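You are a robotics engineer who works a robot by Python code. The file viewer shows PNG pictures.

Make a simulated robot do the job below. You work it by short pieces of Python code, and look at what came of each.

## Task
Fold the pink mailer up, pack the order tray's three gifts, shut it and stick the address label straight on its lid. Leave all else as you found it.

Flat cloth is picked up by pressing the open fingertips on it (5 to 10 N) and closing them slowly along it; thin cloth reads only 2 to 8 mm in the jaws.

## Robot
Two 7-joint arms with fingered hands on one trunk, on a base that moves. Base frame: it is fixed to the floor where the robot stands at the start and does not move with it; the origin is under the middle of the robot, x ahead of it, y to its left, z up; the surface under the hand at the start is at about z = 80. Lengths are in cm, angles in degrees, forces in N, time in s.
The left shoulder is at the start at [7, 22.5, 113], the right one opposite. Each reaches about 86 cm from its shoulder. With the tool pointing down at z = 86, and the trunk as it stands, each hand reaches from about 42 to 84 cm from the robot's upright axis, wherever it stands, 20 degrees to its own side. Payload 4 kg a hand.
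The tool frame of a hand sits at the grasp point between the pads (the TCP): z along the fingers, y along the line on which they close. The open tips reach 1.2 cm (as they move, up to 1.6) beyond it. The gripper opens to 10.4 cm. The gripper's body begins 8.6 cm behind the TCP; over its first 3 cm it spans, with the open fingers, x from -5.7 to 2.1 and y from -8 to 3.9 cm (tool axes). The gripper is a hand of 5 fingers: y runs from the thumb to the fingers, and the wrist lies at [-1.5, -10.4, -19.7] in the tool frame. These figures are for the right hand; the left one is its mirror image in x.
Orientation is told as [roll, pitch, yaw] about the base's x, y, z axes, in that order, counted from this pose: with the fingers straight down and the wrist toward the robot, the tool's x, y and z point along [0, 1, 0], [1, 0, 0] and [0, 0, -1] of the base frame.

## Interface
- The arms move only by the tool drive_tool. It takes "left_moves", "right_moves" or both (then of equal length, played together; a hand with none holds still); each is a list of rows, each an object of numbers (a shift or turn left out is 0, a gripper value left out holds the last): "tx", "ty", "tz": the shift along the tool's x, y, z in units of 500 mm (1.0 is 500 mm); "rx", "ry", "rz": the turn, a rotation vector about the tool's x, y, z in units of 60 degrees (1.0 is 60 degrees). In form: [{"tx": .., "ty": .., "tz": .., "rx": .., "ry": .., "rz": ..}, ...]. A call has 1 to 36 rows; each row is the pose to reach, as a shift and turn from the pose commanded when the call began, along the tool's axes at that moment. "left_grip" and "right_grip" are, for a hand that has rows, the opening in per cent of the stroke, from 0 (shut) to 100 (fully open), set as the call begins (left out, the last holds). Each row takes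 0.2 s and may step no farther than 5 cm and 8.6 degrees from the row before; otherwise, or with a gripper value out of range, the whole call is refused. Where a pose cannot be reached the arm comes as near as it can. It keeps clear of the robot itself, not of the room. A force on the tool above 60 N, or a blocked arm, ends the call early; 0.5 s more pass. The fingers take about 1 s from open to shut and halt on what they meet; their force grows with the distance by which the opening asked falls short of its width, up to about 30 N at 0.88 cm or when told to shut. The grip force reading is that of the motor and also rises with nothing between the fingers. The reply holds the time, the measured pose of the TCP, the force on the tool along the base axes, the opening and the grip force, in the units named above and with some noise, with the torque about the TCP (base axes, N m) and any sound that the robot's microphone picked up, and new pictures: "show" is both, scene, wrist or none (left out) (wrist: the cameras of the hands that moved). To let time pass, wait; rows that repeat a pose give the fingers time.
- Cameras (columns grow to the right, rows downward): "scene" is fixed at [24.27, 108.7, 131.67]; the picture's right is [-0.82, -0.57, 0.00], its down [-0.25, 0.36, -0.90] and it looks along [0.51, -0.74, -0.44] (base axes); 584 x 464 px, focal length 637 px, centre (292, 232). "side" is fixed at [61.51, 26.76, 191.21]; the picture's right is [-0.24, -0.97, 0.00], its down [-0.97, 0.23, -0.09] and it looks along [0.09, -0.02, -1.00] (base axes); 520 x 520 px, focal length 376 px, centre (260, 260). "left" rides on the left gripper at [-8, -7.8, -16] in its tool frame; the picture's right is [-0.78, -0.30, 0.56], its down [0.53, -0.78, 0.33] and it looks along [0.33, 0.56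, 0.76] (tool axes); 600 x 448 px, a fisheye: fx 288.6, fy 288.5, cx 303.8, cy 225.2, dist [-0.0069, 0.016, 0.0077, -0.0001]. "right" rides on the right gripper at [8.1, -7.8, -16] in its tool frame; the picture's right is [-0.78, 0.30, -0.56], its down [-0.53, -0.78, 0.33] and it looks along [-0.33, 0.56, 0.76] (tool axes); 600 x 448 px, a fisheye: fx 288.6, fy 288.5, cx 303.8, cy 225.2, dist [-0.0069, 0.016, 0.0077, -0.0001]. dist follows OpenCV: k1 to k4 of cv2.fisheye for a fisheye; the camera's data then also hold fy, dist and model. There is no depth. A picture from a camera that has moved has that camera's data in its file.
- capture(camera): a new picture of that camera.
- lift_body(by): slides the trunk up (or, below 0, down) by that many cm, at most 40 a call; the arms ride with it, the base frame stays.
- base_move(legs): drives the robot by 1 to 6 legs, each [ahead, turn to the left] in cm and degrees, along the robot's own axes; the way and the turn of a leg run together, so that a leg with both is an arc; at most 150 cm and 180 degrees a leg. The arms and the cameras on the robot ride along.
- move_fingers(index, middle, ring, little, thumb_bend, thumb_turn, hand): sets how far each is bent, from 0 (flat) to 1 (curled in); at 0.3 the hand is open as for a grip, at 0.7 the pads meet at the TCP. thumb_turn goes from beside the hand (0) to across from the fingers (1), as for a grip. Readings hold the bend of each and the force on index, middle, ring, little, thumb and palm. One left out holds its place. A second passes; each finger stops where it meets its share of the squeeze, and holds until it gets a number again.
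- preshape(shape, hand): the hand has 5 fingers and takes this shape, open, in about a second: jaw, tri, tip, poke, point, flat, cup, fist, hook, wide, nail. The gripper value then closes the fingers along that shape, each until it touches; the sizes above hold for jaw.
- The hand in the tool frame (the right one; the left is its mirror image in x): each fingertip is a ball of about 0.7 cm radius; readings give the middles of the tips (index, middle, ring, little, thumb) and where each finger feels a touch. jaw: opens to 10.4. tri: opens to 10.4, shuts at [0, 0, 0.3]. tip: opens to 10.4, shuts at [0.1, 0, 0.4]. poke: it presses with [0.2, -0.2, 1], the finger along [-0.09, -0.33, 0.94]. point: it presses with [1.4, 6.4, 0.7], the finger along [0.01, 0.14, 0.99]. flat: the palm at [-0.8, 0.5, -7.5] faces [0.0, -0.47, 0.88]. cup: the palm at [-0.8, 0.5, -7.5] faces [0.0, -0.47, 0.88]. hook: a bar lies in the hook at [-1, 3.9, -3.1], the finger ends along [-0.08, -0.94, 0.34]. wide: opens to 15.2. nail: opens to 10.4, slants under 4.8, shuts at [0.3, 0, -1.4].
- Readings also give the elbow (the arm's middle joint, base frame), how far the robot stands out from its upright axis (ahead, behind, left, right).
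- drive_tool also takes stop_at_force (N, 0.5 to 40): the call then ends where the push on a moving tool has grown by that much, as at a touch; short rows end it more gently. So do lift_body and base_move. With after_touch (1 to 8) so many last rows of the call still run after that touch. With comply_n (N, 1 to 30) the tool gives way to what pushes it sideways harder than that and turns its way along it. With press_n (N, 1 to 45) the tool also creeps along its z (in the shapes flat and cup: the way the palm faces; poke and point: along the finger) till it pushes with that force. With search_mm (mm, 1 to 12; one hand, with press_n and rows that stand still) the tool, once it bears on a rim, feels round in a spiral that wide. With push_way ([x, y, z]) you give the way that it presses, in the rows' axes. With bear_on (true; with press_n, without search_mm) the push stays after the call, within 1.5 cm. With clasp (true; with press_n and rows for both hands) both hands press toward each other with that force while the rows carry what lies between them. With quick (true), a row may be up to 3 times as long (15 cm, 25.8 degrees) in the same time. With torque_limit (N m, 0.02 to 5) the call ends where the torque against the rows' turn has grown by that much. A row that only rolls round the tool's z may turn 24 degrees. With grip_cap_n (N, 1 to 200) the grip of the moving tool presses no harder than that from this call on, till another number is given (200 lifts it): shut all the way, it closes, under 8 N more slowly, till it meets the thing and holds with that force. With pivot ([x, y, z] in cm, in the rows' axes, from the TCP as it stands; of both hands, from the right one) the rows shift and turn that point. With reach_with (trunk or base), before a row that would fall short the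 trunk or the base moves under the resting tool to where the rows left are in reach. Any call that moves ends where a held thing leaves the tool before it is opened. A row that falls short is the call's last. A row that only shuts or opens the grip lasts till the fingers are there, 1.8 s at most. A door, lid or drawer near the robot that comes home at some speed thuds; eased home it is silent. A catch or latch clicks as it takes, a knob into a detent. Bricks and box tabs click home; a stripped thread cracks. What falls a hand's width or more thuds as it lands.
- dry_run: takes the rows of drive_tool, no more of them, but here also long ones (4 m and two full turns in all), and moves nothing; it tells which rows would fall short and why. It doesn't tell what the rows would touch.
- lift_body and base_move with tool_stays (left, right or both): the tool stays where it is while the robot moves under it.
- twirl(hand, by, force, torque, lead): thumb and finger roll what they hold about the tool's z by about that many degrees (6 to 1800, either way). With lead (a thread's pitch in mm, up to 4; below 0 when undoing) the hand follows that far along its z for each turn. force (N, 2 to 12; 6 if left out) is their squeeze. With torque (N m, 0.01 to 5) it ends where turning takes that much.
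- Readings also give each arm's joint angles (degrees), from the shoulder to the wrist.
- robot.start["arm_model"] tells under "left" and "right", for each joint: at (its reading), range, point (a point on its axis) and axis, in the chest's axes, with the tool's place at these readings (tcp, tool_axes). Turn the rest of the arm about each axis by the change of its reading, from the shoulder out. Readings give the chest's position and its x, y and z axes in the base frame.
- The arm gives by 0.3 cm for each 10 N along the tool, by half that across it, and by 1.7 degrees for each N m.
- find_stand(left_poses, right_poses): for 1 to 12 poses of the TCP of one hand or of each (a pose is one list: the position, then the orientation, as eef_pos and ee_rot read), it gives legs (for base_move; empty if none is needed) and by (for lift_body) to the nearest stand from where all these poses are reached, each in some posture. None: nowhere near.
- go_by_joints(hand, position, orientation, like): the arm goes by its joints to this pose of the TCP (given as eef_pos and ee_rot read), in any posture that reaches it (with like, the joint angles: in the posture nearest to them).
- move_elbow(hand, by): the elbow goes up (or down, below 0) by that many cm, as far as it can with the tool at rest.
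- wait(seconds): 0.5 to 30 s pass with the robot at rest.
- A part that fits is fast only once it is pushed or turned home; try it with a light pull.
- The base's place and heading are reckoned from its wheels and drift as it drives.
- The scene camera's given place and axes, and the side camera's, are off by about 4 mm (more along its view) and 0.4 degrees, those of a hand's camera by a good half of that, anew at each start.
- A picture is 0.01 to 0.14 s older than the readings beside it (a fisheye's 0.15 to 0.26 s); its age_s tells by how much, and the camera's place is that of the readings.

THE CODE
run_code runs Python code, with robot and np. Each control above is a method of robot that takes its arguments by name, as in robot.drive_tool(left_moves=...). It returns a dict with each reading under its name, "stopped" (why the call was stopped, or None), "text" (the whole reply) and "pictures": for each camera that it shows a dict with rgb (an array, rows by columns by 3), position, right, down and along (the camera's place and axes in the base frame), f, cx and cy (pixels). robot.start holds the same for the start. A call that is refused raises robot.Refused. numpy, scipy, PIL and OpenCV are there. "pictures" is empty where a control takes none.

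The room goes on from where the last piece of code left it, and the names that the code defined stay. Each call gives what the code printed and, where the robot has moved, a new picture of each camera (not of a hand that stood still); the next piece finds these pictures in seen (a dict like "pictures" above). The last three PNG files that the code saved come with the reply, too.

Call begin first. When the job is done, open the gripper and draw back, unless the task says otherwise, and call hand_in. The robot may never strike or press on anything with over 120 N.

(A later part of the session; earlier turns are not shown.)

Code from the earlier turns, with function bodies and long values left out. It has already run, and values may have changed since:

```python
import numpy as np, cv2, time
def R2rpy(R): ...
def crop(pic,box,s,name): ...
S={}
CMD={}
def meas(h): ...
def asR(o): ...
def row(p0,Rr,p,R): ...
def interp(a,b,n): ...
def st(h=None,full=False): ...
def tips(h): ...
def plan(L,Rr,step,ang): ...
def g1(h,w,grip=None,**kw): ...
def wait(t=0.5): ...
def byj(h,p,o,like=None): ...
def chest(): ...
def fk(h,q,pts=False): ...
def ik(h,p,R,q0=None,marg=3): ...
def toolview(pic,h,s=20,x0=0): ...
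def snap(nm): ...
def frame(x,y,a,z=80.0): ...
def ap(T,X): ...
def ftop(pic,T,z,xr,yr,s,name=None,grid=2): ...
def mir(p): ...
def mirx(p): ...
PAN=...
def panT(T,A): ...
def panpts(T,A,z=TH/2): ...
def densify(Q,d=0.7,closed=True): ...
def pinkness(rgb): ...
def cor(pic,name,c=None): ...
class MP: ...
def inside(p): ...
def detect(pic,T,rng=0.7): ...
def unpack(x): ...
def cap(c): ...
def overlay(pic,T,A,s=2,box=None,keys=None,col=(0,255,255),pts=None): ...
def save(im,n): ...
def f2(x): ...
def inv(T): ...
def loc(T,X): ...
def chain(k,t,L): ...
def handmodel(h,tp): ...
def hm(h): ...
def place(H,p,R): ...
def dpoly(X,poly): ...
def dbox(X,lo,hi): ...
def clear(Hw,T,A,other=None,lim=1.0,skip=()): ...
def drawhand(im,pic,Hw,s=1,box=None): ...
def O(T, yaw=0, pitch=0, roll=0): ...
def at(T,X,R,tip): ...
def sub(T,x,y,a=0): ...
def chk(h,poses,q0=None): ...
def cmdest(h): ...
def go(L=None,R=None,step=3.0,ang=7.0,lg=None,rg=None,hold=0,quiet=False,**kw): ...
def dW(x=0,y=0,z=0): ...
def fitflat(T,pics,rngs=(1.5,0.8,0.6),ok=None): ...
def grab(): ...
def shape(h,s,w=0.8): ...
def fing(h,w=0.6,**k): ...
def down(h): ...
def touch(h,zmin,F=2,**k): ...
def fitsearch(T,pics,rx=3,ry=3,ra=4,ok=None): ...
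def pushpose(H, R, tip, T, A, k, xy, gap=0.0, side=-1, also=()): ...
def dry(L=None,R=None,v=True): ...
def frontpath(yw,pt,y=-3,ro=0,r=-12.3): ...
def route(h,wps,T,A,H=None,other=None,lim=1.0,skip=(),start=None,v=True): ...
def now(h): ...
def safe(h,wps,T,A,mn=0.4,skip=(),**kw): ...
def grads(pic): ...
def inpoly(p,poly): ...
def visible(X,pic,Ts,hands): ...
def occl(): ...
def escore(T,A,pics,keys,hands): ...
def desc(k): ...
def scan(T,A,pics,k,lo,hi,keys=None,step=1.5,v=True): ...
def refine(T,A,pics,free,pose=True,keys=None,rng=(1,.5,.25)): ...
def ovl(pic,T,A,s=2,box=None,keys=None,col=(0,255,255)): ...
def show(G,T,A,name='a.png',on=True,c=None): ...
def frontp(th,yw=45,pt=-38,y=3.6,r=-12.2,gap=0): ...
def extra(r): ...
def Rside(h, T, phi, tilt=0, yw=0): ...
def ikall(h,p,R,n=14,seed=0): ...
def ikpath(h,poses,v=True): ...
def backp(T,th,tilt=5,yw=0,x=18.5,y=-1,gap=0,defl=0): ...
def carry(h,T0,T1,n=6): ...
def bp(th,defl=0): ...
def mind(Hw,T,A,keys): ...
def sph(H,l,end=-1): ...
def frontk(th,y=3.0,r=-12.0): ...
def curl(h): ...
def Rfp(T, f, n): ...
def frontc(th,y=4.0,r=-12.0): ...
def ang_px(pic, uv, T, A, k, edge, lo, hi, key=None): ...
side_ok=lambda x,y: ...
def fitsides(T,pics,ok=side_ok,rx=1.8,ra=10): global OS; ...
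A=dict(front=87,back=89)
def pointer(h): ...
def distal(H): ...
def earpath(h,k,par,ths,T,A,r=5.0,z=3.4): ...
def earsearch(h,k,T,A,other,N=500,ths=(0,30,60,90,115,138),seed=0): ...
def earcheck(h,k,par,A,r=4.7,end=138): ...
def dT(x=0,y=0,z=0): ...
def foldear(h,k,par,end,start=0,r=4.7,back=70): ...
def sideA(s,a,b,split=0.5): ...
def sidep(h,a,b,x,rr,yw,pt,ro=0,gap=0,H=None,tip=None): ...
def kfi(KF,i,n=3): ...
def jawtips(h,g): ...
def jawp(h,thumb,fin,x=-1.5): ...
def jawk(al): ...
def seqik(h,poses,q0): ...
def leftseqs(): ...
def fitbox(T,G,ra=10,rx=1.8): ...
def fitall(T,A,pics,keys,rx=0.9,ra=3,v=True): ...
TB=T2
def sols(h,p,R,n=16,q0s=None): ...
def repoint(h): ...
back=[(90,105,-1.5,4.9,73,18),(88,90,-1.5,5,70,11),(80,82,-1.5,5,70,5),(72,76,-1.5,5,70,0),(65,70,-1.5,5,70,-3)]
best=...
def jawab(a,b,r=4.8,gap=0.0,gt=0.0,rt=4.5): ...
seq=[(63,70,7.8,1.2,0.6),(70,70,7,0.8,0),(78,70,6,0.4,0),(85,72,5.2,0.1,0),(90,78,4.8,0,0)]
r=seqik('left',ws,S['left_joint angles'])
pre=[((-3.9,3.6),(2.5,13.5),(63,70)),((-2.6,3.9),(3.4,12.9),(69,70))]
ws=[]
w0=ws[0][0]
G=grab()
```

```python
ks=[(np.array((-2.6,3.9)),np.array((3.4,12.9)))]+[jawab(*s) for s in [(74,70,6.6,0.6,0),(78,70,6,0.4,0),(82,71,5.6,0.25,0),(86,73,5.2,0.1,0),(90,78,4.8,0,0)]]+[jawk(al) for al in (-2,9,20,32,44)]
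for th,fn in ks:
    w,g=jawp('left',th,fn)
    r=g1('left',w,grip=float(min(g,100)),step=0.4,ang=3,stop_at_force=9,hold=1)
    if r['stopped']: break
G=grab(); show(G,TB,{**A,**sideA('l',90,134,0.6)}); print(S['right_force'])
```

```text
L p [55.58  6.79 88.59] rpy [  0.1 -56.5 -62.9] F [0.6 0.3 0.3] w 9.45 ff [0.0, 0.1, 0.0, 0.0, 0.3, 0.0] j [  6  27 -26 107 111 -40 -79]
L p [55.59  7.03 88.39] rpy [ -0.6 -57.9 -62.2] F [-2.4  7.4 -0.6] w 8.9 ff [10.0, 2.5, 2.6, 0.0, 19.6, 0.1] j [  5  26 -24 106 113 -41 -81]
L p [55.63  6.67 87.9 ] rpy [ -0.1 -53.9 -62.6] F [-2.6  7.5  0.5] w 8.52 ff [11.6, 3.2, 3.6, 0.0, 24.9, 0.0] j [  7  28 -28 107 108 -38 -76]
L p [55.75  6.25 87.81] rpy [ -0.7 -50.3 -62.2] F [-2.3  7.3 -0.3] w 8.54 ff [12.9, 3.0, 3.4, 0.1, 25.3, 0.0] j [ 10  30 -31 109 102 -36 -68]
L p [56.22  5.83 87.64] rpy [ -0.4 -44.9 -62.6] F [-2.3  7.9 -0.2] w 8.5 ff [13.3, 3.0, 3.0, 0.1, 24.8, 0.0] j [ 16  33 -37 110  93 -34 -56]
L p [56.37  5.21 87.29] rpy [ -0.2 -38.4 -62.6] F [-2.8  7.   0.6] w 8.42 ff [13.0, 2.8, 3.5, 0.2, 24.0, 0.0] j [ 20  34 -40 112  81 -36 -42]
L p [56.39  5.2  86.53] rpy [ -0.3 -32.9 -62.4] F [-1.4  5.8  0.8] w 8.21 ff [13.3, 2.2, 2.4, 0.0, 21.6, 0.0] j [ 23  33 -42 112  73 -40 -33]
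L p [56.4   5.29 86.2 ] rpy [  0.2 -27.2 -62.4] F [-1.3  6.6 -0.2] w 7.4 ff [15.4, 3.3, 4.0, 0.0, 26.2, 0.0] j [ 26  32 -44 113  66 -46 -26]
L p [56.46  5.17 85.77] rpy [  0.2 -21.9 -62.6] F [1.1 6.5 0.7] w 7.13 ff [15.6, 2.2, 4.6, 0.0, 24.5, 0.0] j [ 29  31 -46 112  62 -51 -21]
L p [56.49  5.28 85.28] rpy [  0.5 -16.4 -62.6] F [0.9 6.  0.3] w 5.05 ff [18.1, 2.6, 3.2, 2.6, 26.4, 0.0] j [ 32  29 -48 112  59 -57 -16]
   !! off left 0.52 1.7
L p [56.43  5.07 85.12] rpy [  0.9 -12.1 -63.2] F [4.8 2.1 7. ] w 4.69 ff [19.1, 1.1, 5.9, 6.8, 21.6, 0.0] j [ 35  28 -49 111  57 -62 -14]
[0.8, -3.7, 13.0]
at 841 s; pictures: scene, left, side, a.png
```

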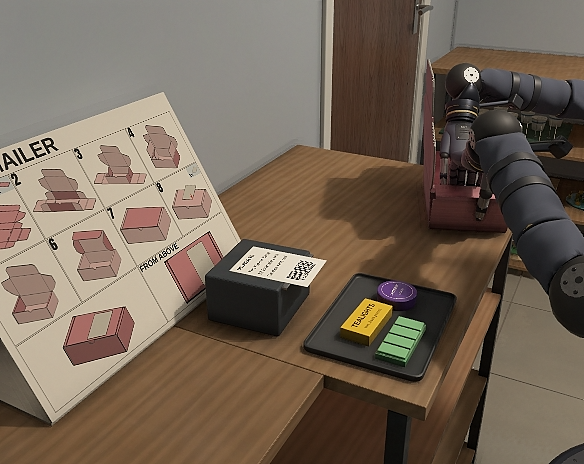

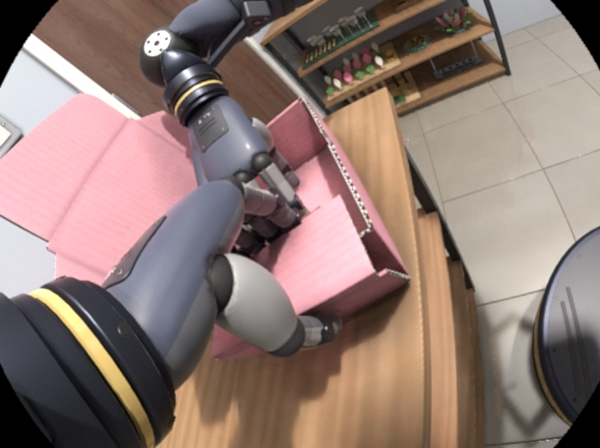

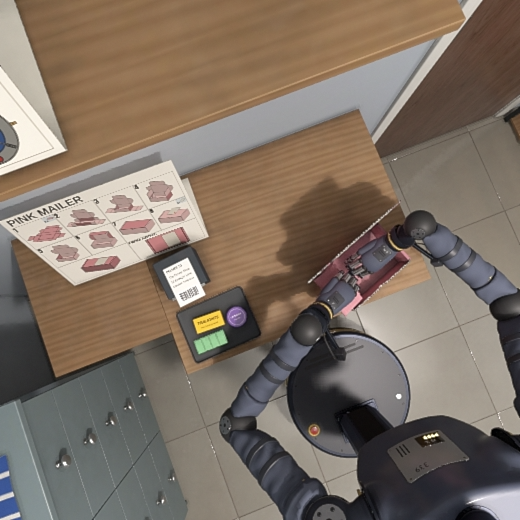

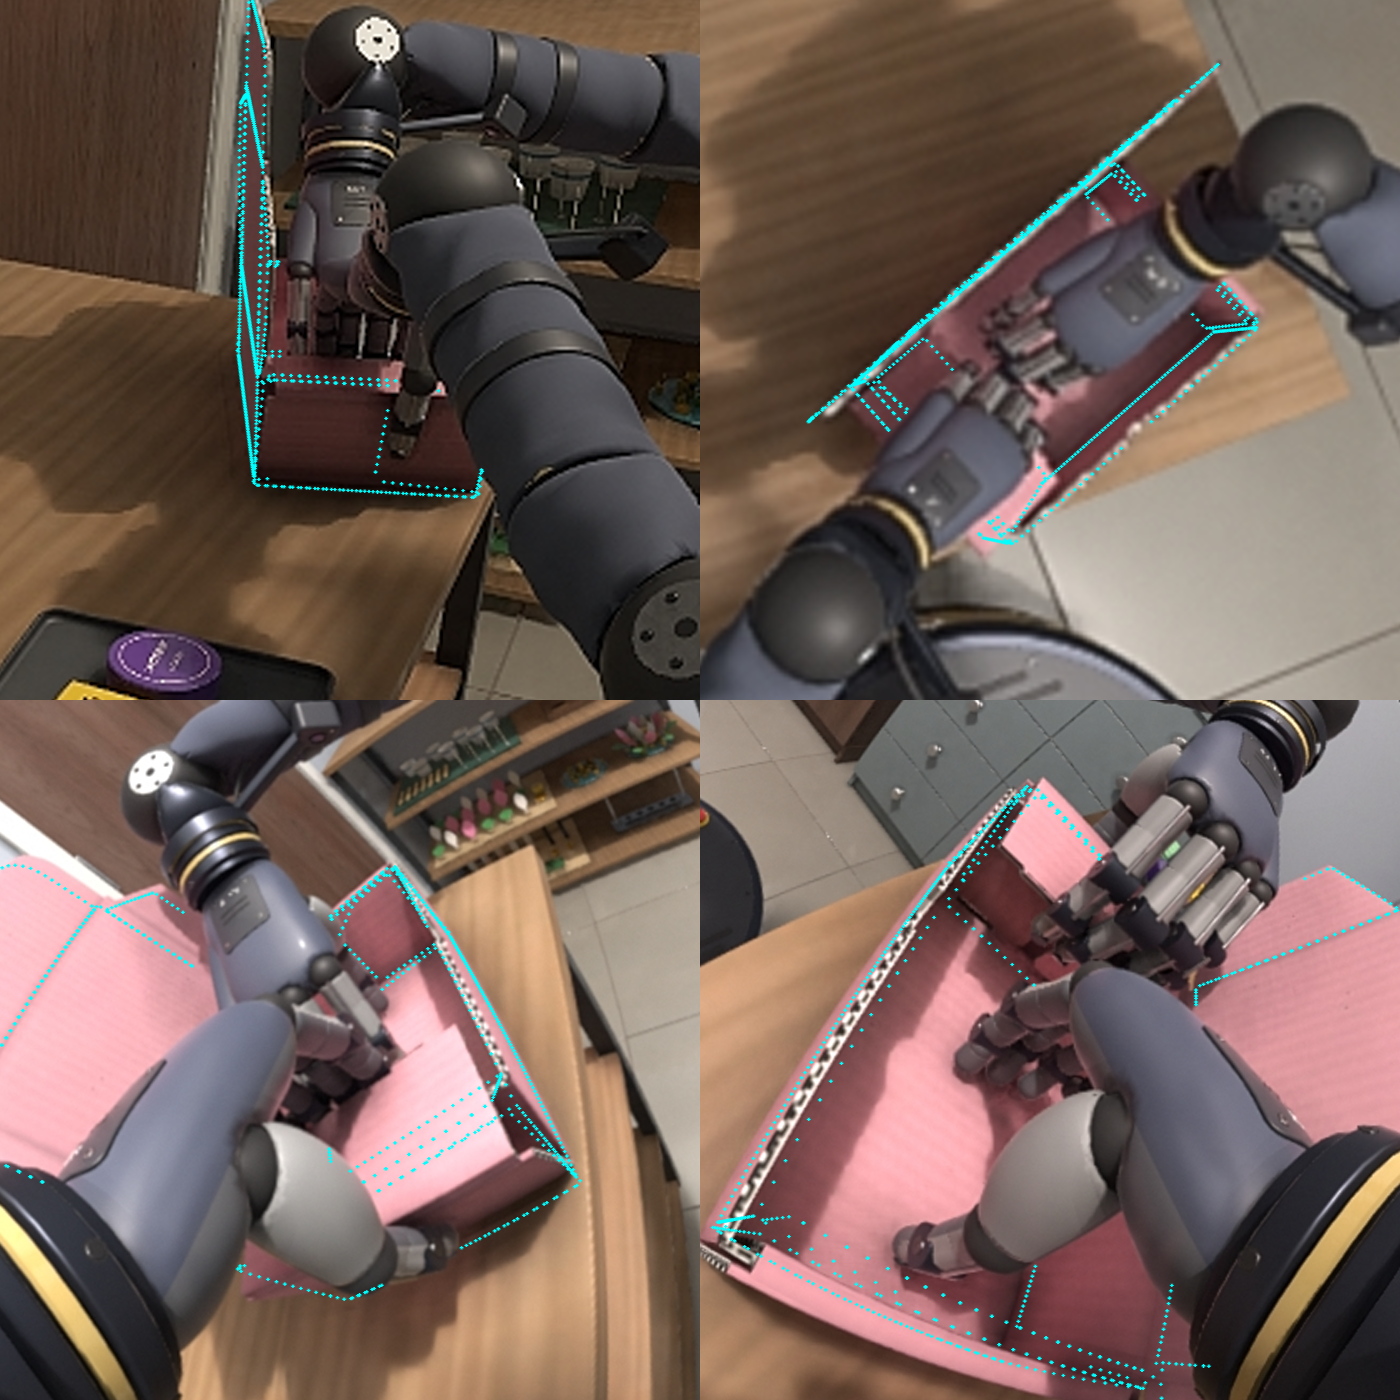

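```python
p,R=meas('left'); print([None if t is None else loc(TB,p+R@np.array(t)).round(1).tolist() for t in S['left_touch']]); print(loc(TB,tips('left')).round(1))
crop(G['right'],(260,20,460,220),5,'b.png'); crop(G['left'],(180,140,440,380),4,'c.png')
r=g1('left',(None,None),grip=52,hold=3)
G=grab(); TB=fitall(sub(TB,0,-1,0),A,[G['scene'],G['side'],G['left']],('base','front','back','orr','rr','lid','tuck','dr'))
show(G,TB,A)
```

```text
[[-2.3, 5.3, 6.7], [-0.3, 5.5, 6.7], [1.3, 5.5, 6.7], [2.8, 5.3, 6.9], [-1.4, 11.5, 4.3]]
[[-2.1  5.4  5.5]
 [-0.4  5.7  5.4]
 [ 1.3  5.4  5.9]
 [ 2.7  5.2  7.3]
 [-1.5 12.   4.2]]
L p [56.47  5.16 85.27] rpy [  1.  -12.3 -63. ] F [3.1 1.1 2.4] w 5.46 ff [4.4, 0.8, 0.6, 2.8, 4.1, 0.0] j [ 35  28 -49 112  57 -62 -14]
  fitall W [-7.94 -5.78] 19.65 score 545 -> 587
at 843 s; pictures: scene, left, side, b.png, c.png, a.png
```

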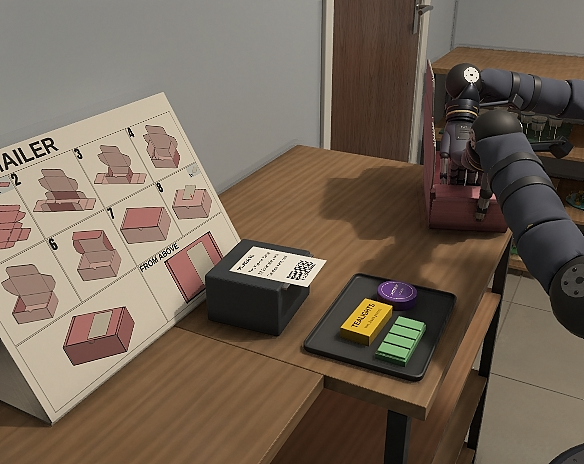

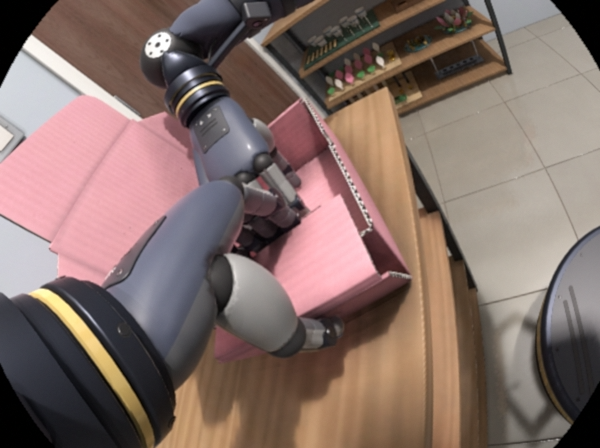

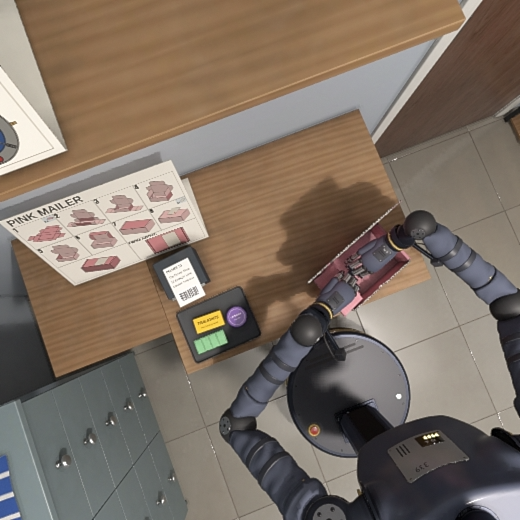

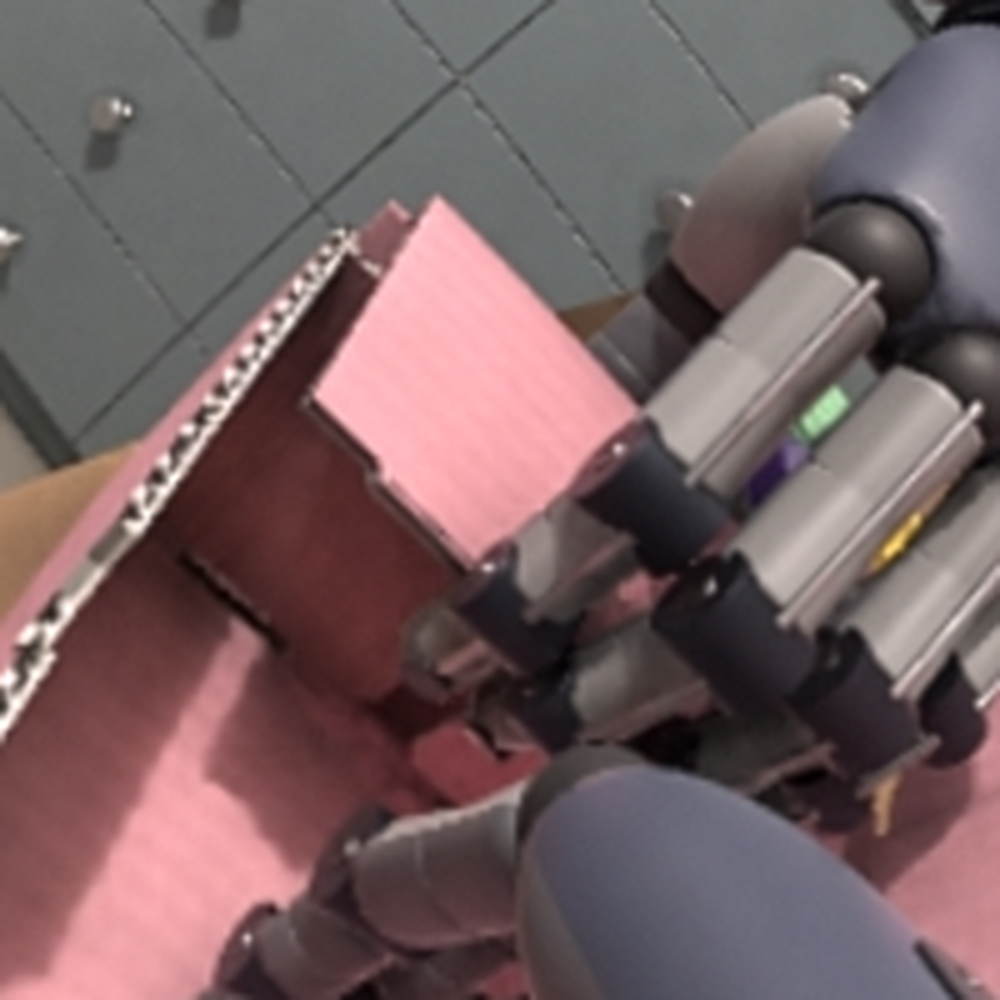

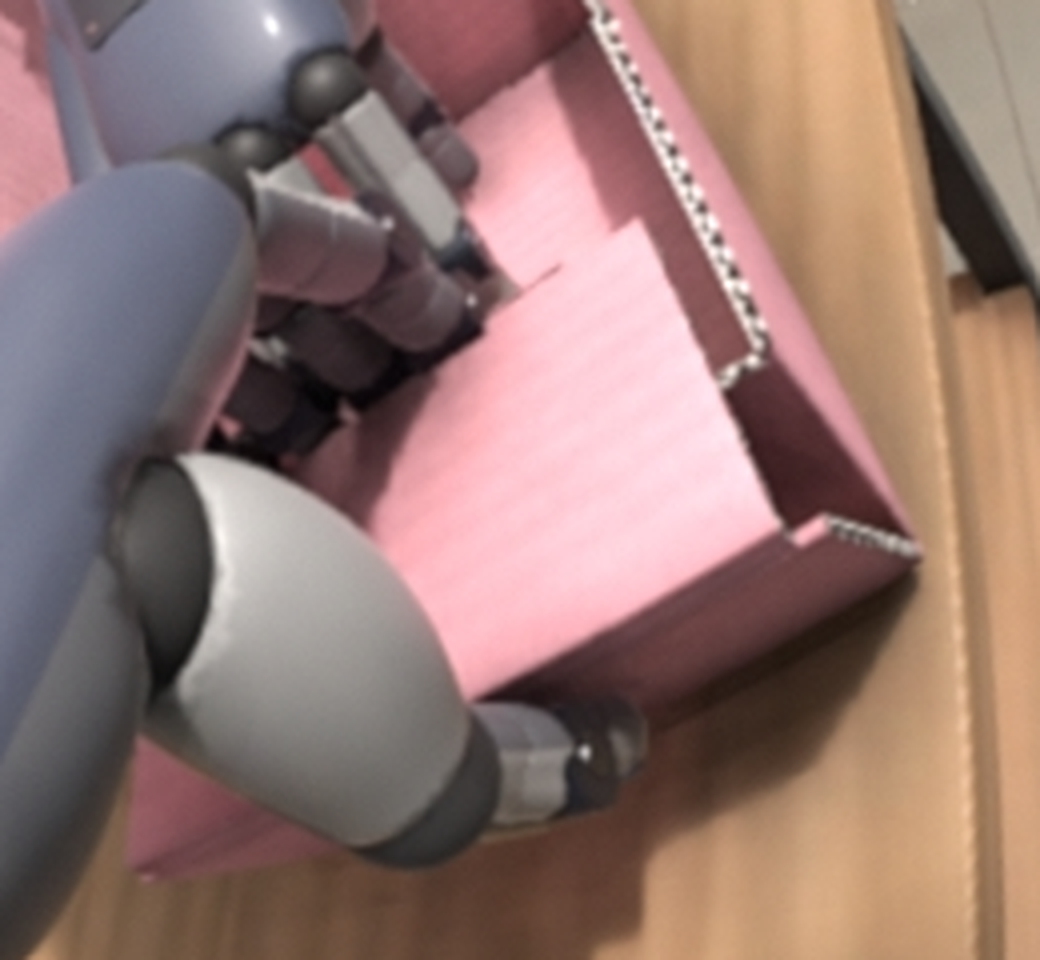

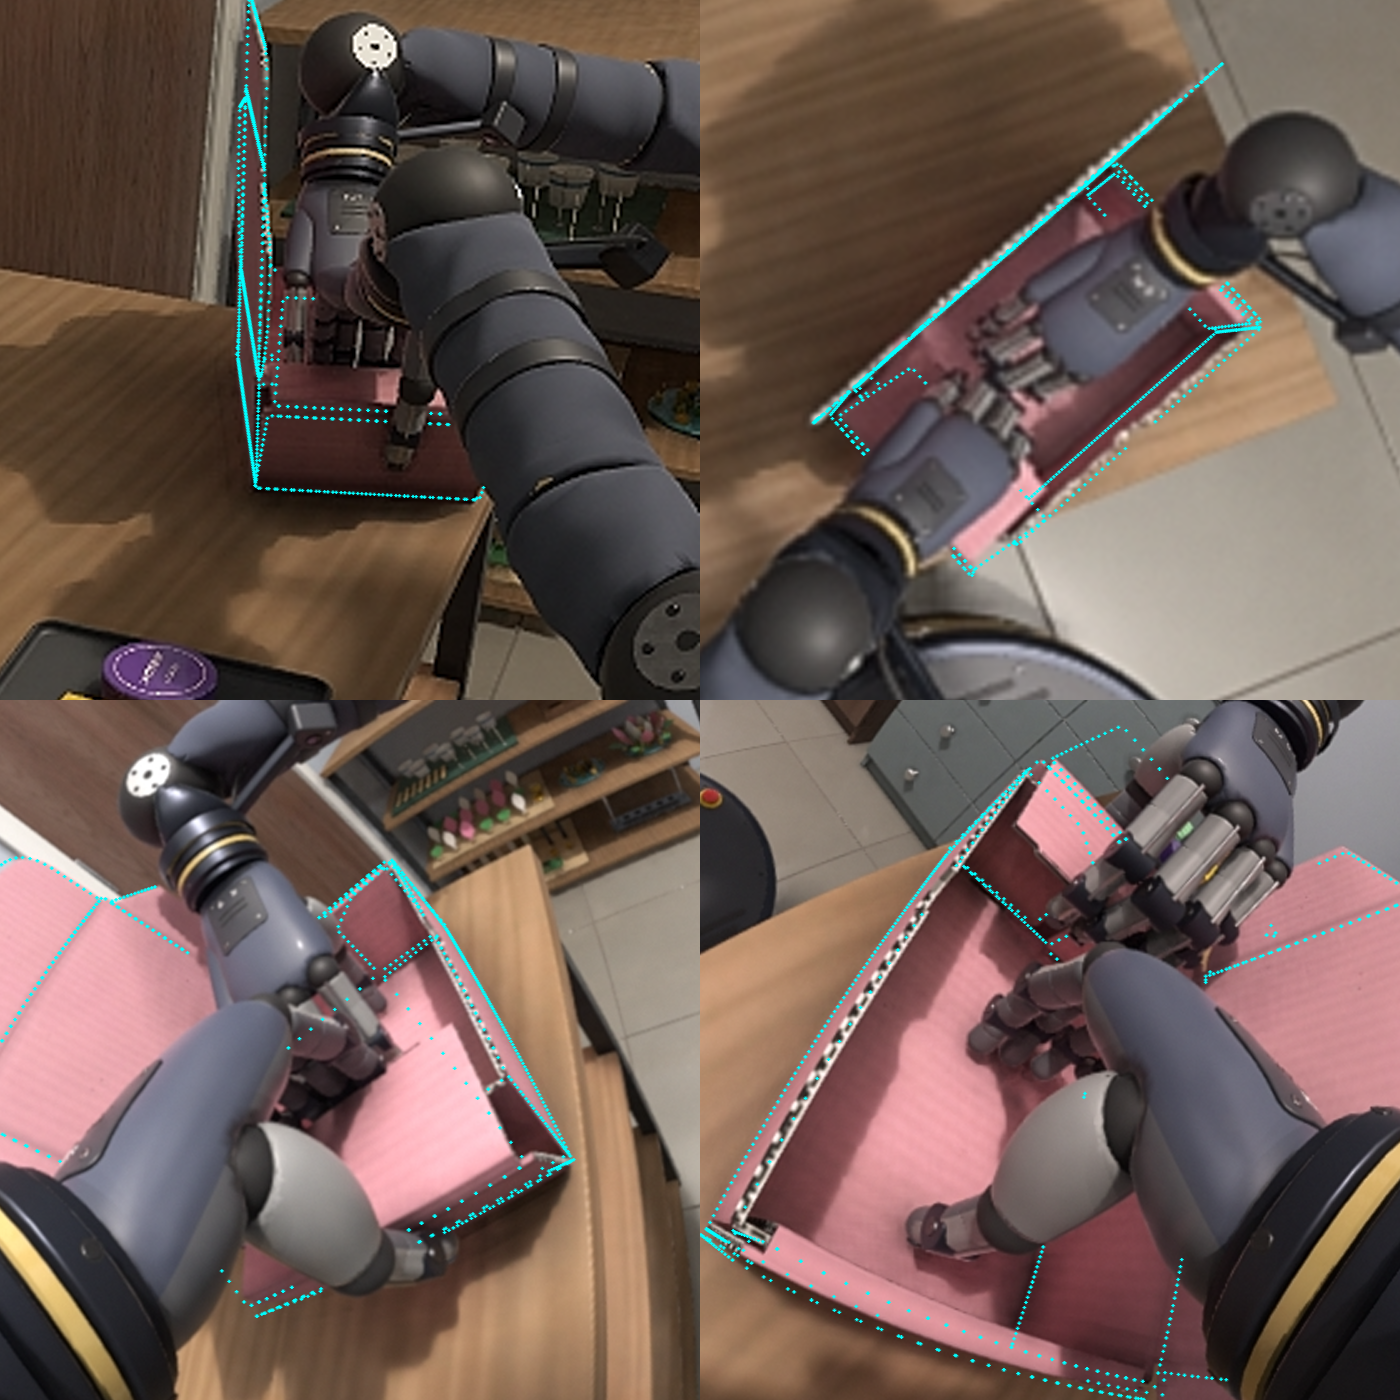

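```python
CMD['left']=cmdest('left')
R1=O(TB,-90,-22,0)
r=g1('left',(CMD['left'][0]+dT(0,0,1.6),R1),grip=62,step=0.4,ang=3,stop_at_force=8,hold=2)
r=g1('left',(CMD['left'][0]+dT(0,0.2,1.6),O(TB,-90,-28,0)),grip=80,step=0.4,ang=3,stop_at_force=8,hold=3)
r=g1('left',(CMD['left'][0]+dT(0,0.8,2.0),O(TB,-90,-33,0)),grip=100,step=0.4,ang=3,stop_at_force=8,hold=3)
r=g1('left',(CMD['left'][0]+dT(0,1.5,4),None),step=0.6,ang=3,stop_at_force=6,hold=1)
G=grab(); show(G,TB,A)
```

```text
!! off left 0.66 1.7
L p [56.14  5.13 86.21] rpy [ -0.9 -20.9 -63.3] F [-0.3  0.7 -0.3] w 6.47 ff [0.6, 0.0, 0.1, 0.4, 1.4, 0.1] j [ 30  31 -46 113  64 -53 -20]
L p [56.11  5.23 87.83] rpy [  0.3 -28.  -62.6] F [-0.7 -0.7 -0.4] w 8.23 ff [0.0, 0.1, 0.1, 0.0, 0.0, 0.1] j [ 27  33 -43 115  67 -47 -24]
L p [55.7   5.98 89.78] rpy [ -0.2 -33.  -62.4] F [ 0.5  0.4 -0.4] w 9.81 ff [0.0, 0.0, 0.0, 0.2, 0.0, 0.0] j [ 25  35 -40 117  72 -43 -28]
L p [55.05  7.32 93.87] rpy [ -0.2 -32.8 -62.4] F [0.2 0.3 0.1] w 9.81 ff [0.0, 0.1, 0.0, 0.0, 0.1, 0.0] j [ 27  38 -38 122  74 -46 -22]
at 850 s; pictures: scene, left, side, a.png
```

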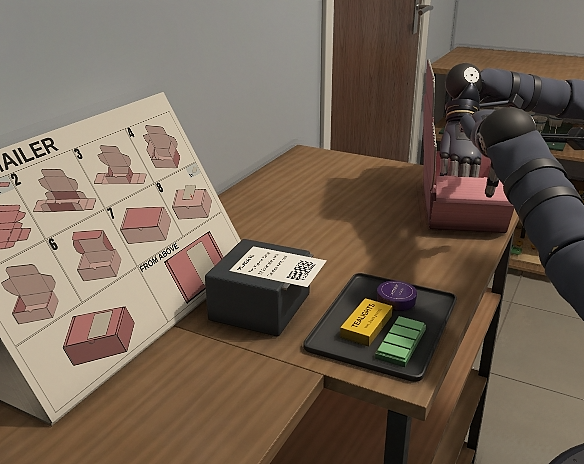

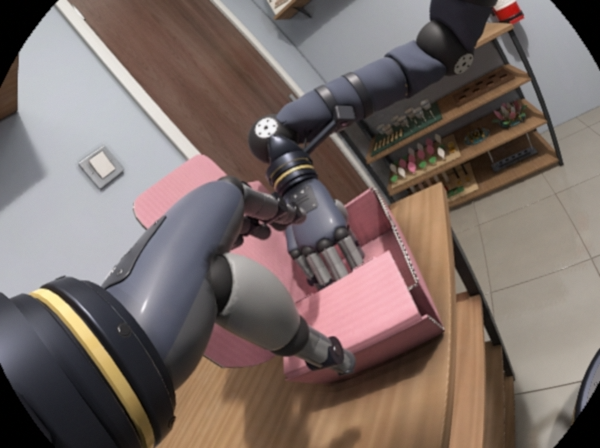

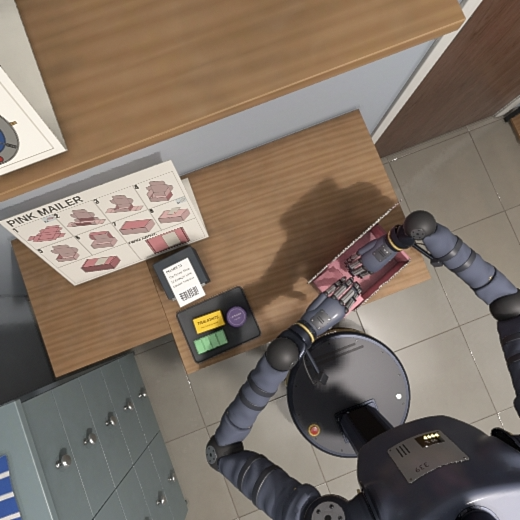

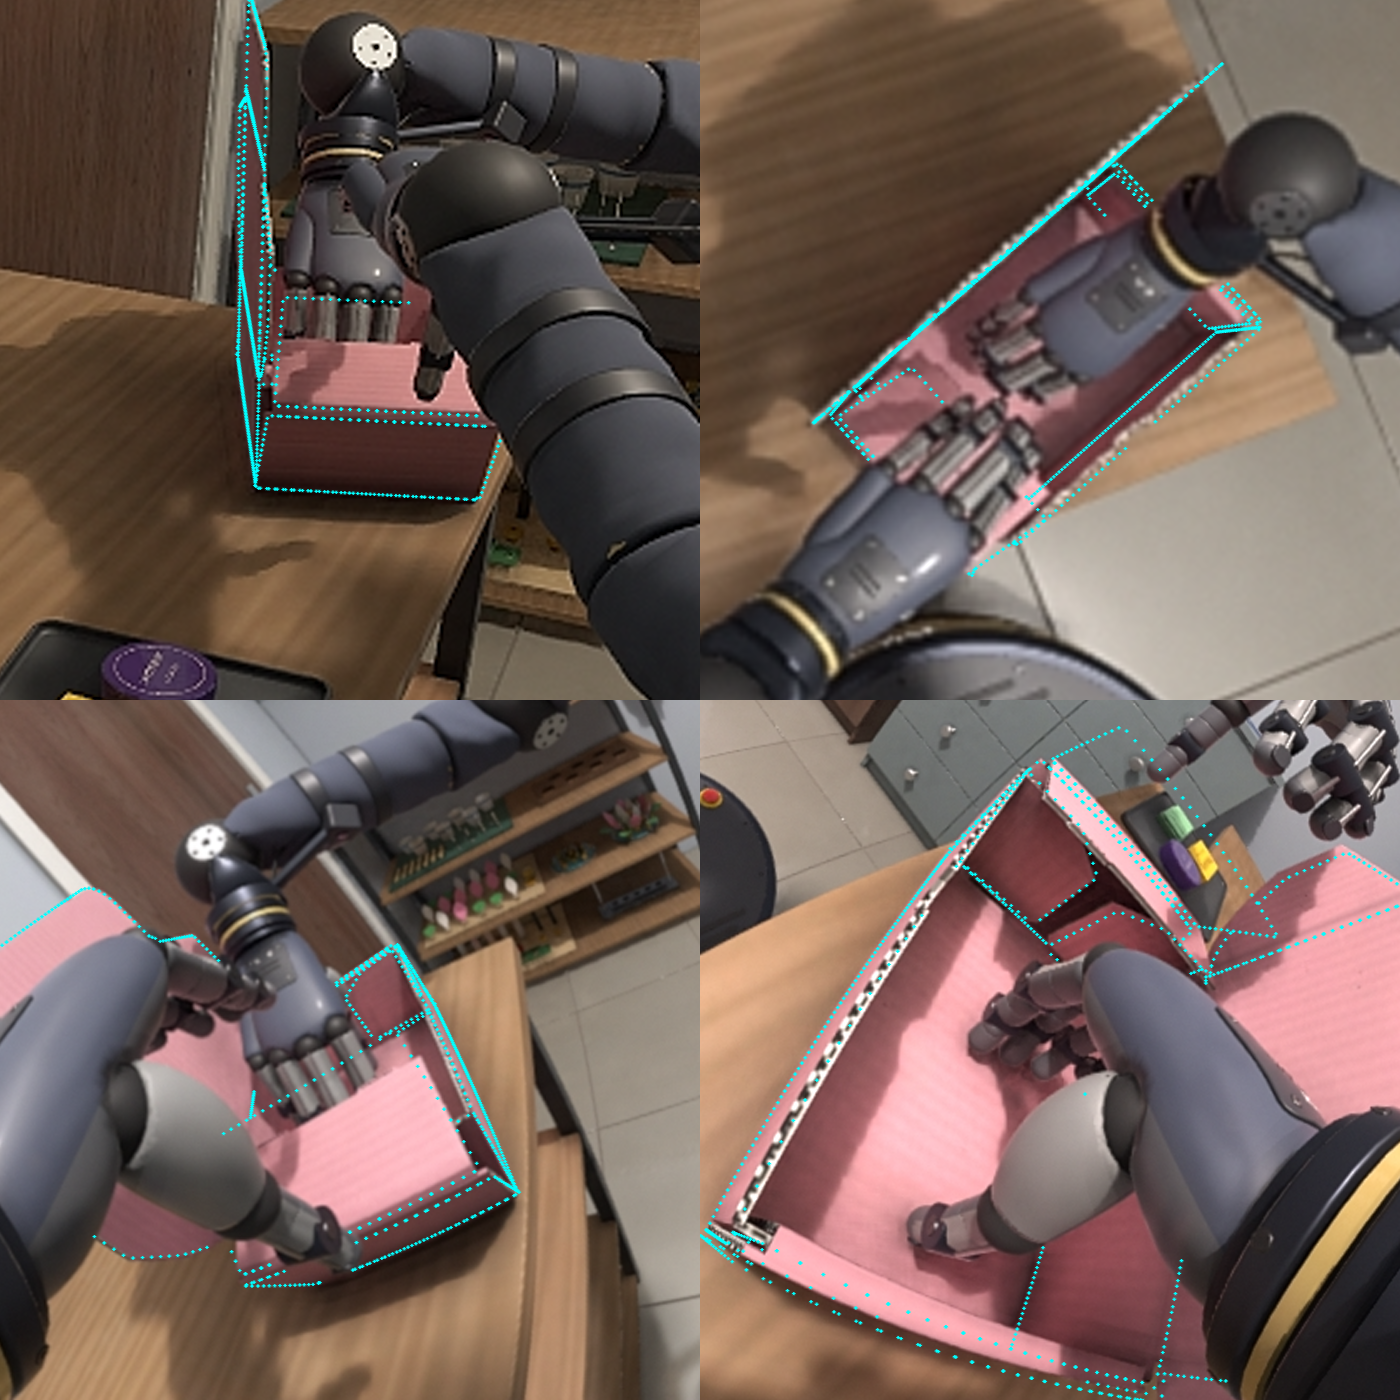

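```python
print(PAN['il'],PAN['rl'],PAN['ol'],PAN['front'],PAN['efl'],sep='\n')
safe('left',[(ap(TB,[-5,17,15]),O(TB,-90,-5,0))],TB,{**A,**sideA('l',66,100,0.7)},step=1.5,ang=5,stop_at_force=5)
G=grab(); P4=[G['scene'],G['side'],G['right'],G['left']]; hd=occl()
TB=fitall(TB,A,P4[:2]+P4[3:],('base','orr','rr'),rx=0.5,ra=1.5)
A['front']=scan(TB,A,P4,'front',84,98,step=0.5,keys=('front',)); A['back']=scan(TB,A,P4,'back',82,95,step=0.5,keys=('back','lid','tuck','dl','dr'))
best=sorted(((round(escore(TB,{**A,**sideA('l',a,b,s)},P4,('ol','rl','il'),hd)),a,b,s) for a in range(60,76,2) for b in range(88,112,3) for s in (0.4,0.6,0.8)))[-4:]; print(best)
A.update(sideA('l',*best[-1][1:])); show(G,TB,A)
crop(G['left'],(250,120,470,340),4.5,'b.png'); crop(G['right'],(230,30,450,230),4.5,'c.png')
```

```text
('rl', (0, 18.55), (1, 0), [(-6.45, 18.55), (-6.1, 25.5), (6.1, 25.5), (6.45, 18.55)])
('ol', (0, 17.95), (1, 0), [(-6.45, 17.95), (-6.45, 18.55), (6.45, 18.55), (6.45, 17.95)])
('base', (0, 10.8), (1, 0), [(-6.8, 10.8), (-6.8, 17.95), (6.8, 17.95), (6.8, 10.8)])
('base', (-6.7, 0), (0, 1), [(-6.7, 10.55), (-13.8, 10.55), (-13.8, 1.05), (-13.05, 0.75), (-12.75, 0), (-13.05, -0.75), (-13.8, -1.05), (-13.8, -10.55), (-6.7, -10.55)])
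('front', (0, 10.55), (1, 0), [(-6.95, 10.55), (-6.95, 16.4), (-7.3, 16.75), (-12.0, 16.75), (-13.35, 14.3), (-13.6, 10.55)])
  route l {}
L p [49.69  9.63 94.98] rpy [ -0.1  -5.2 -62.6] F [-0.3  0.6 -0.4] w 9.81 ff [0.0, 0.1, 0.0, 0.1, 0.1, 0.1] j [ 45  36 -46 130  67 -79   2]
  fitall W [-7.97 -5.59] 20.78 score 151 -> 169
  scan front [(88.0, 168), (87.0, 167), (84.0, 162)] med 146
  scan back [(87.0, 402), (86.0, 401), (91.0, 254)] med 253
[(328, 66, 106, 0.4), (338, 64, 106, 0.4), (341, 64, 103, 0.6), (348, 66, 103, 0.4)]
at 855 s; pictures: scene, left, side, a.png, b.png, c.png
```

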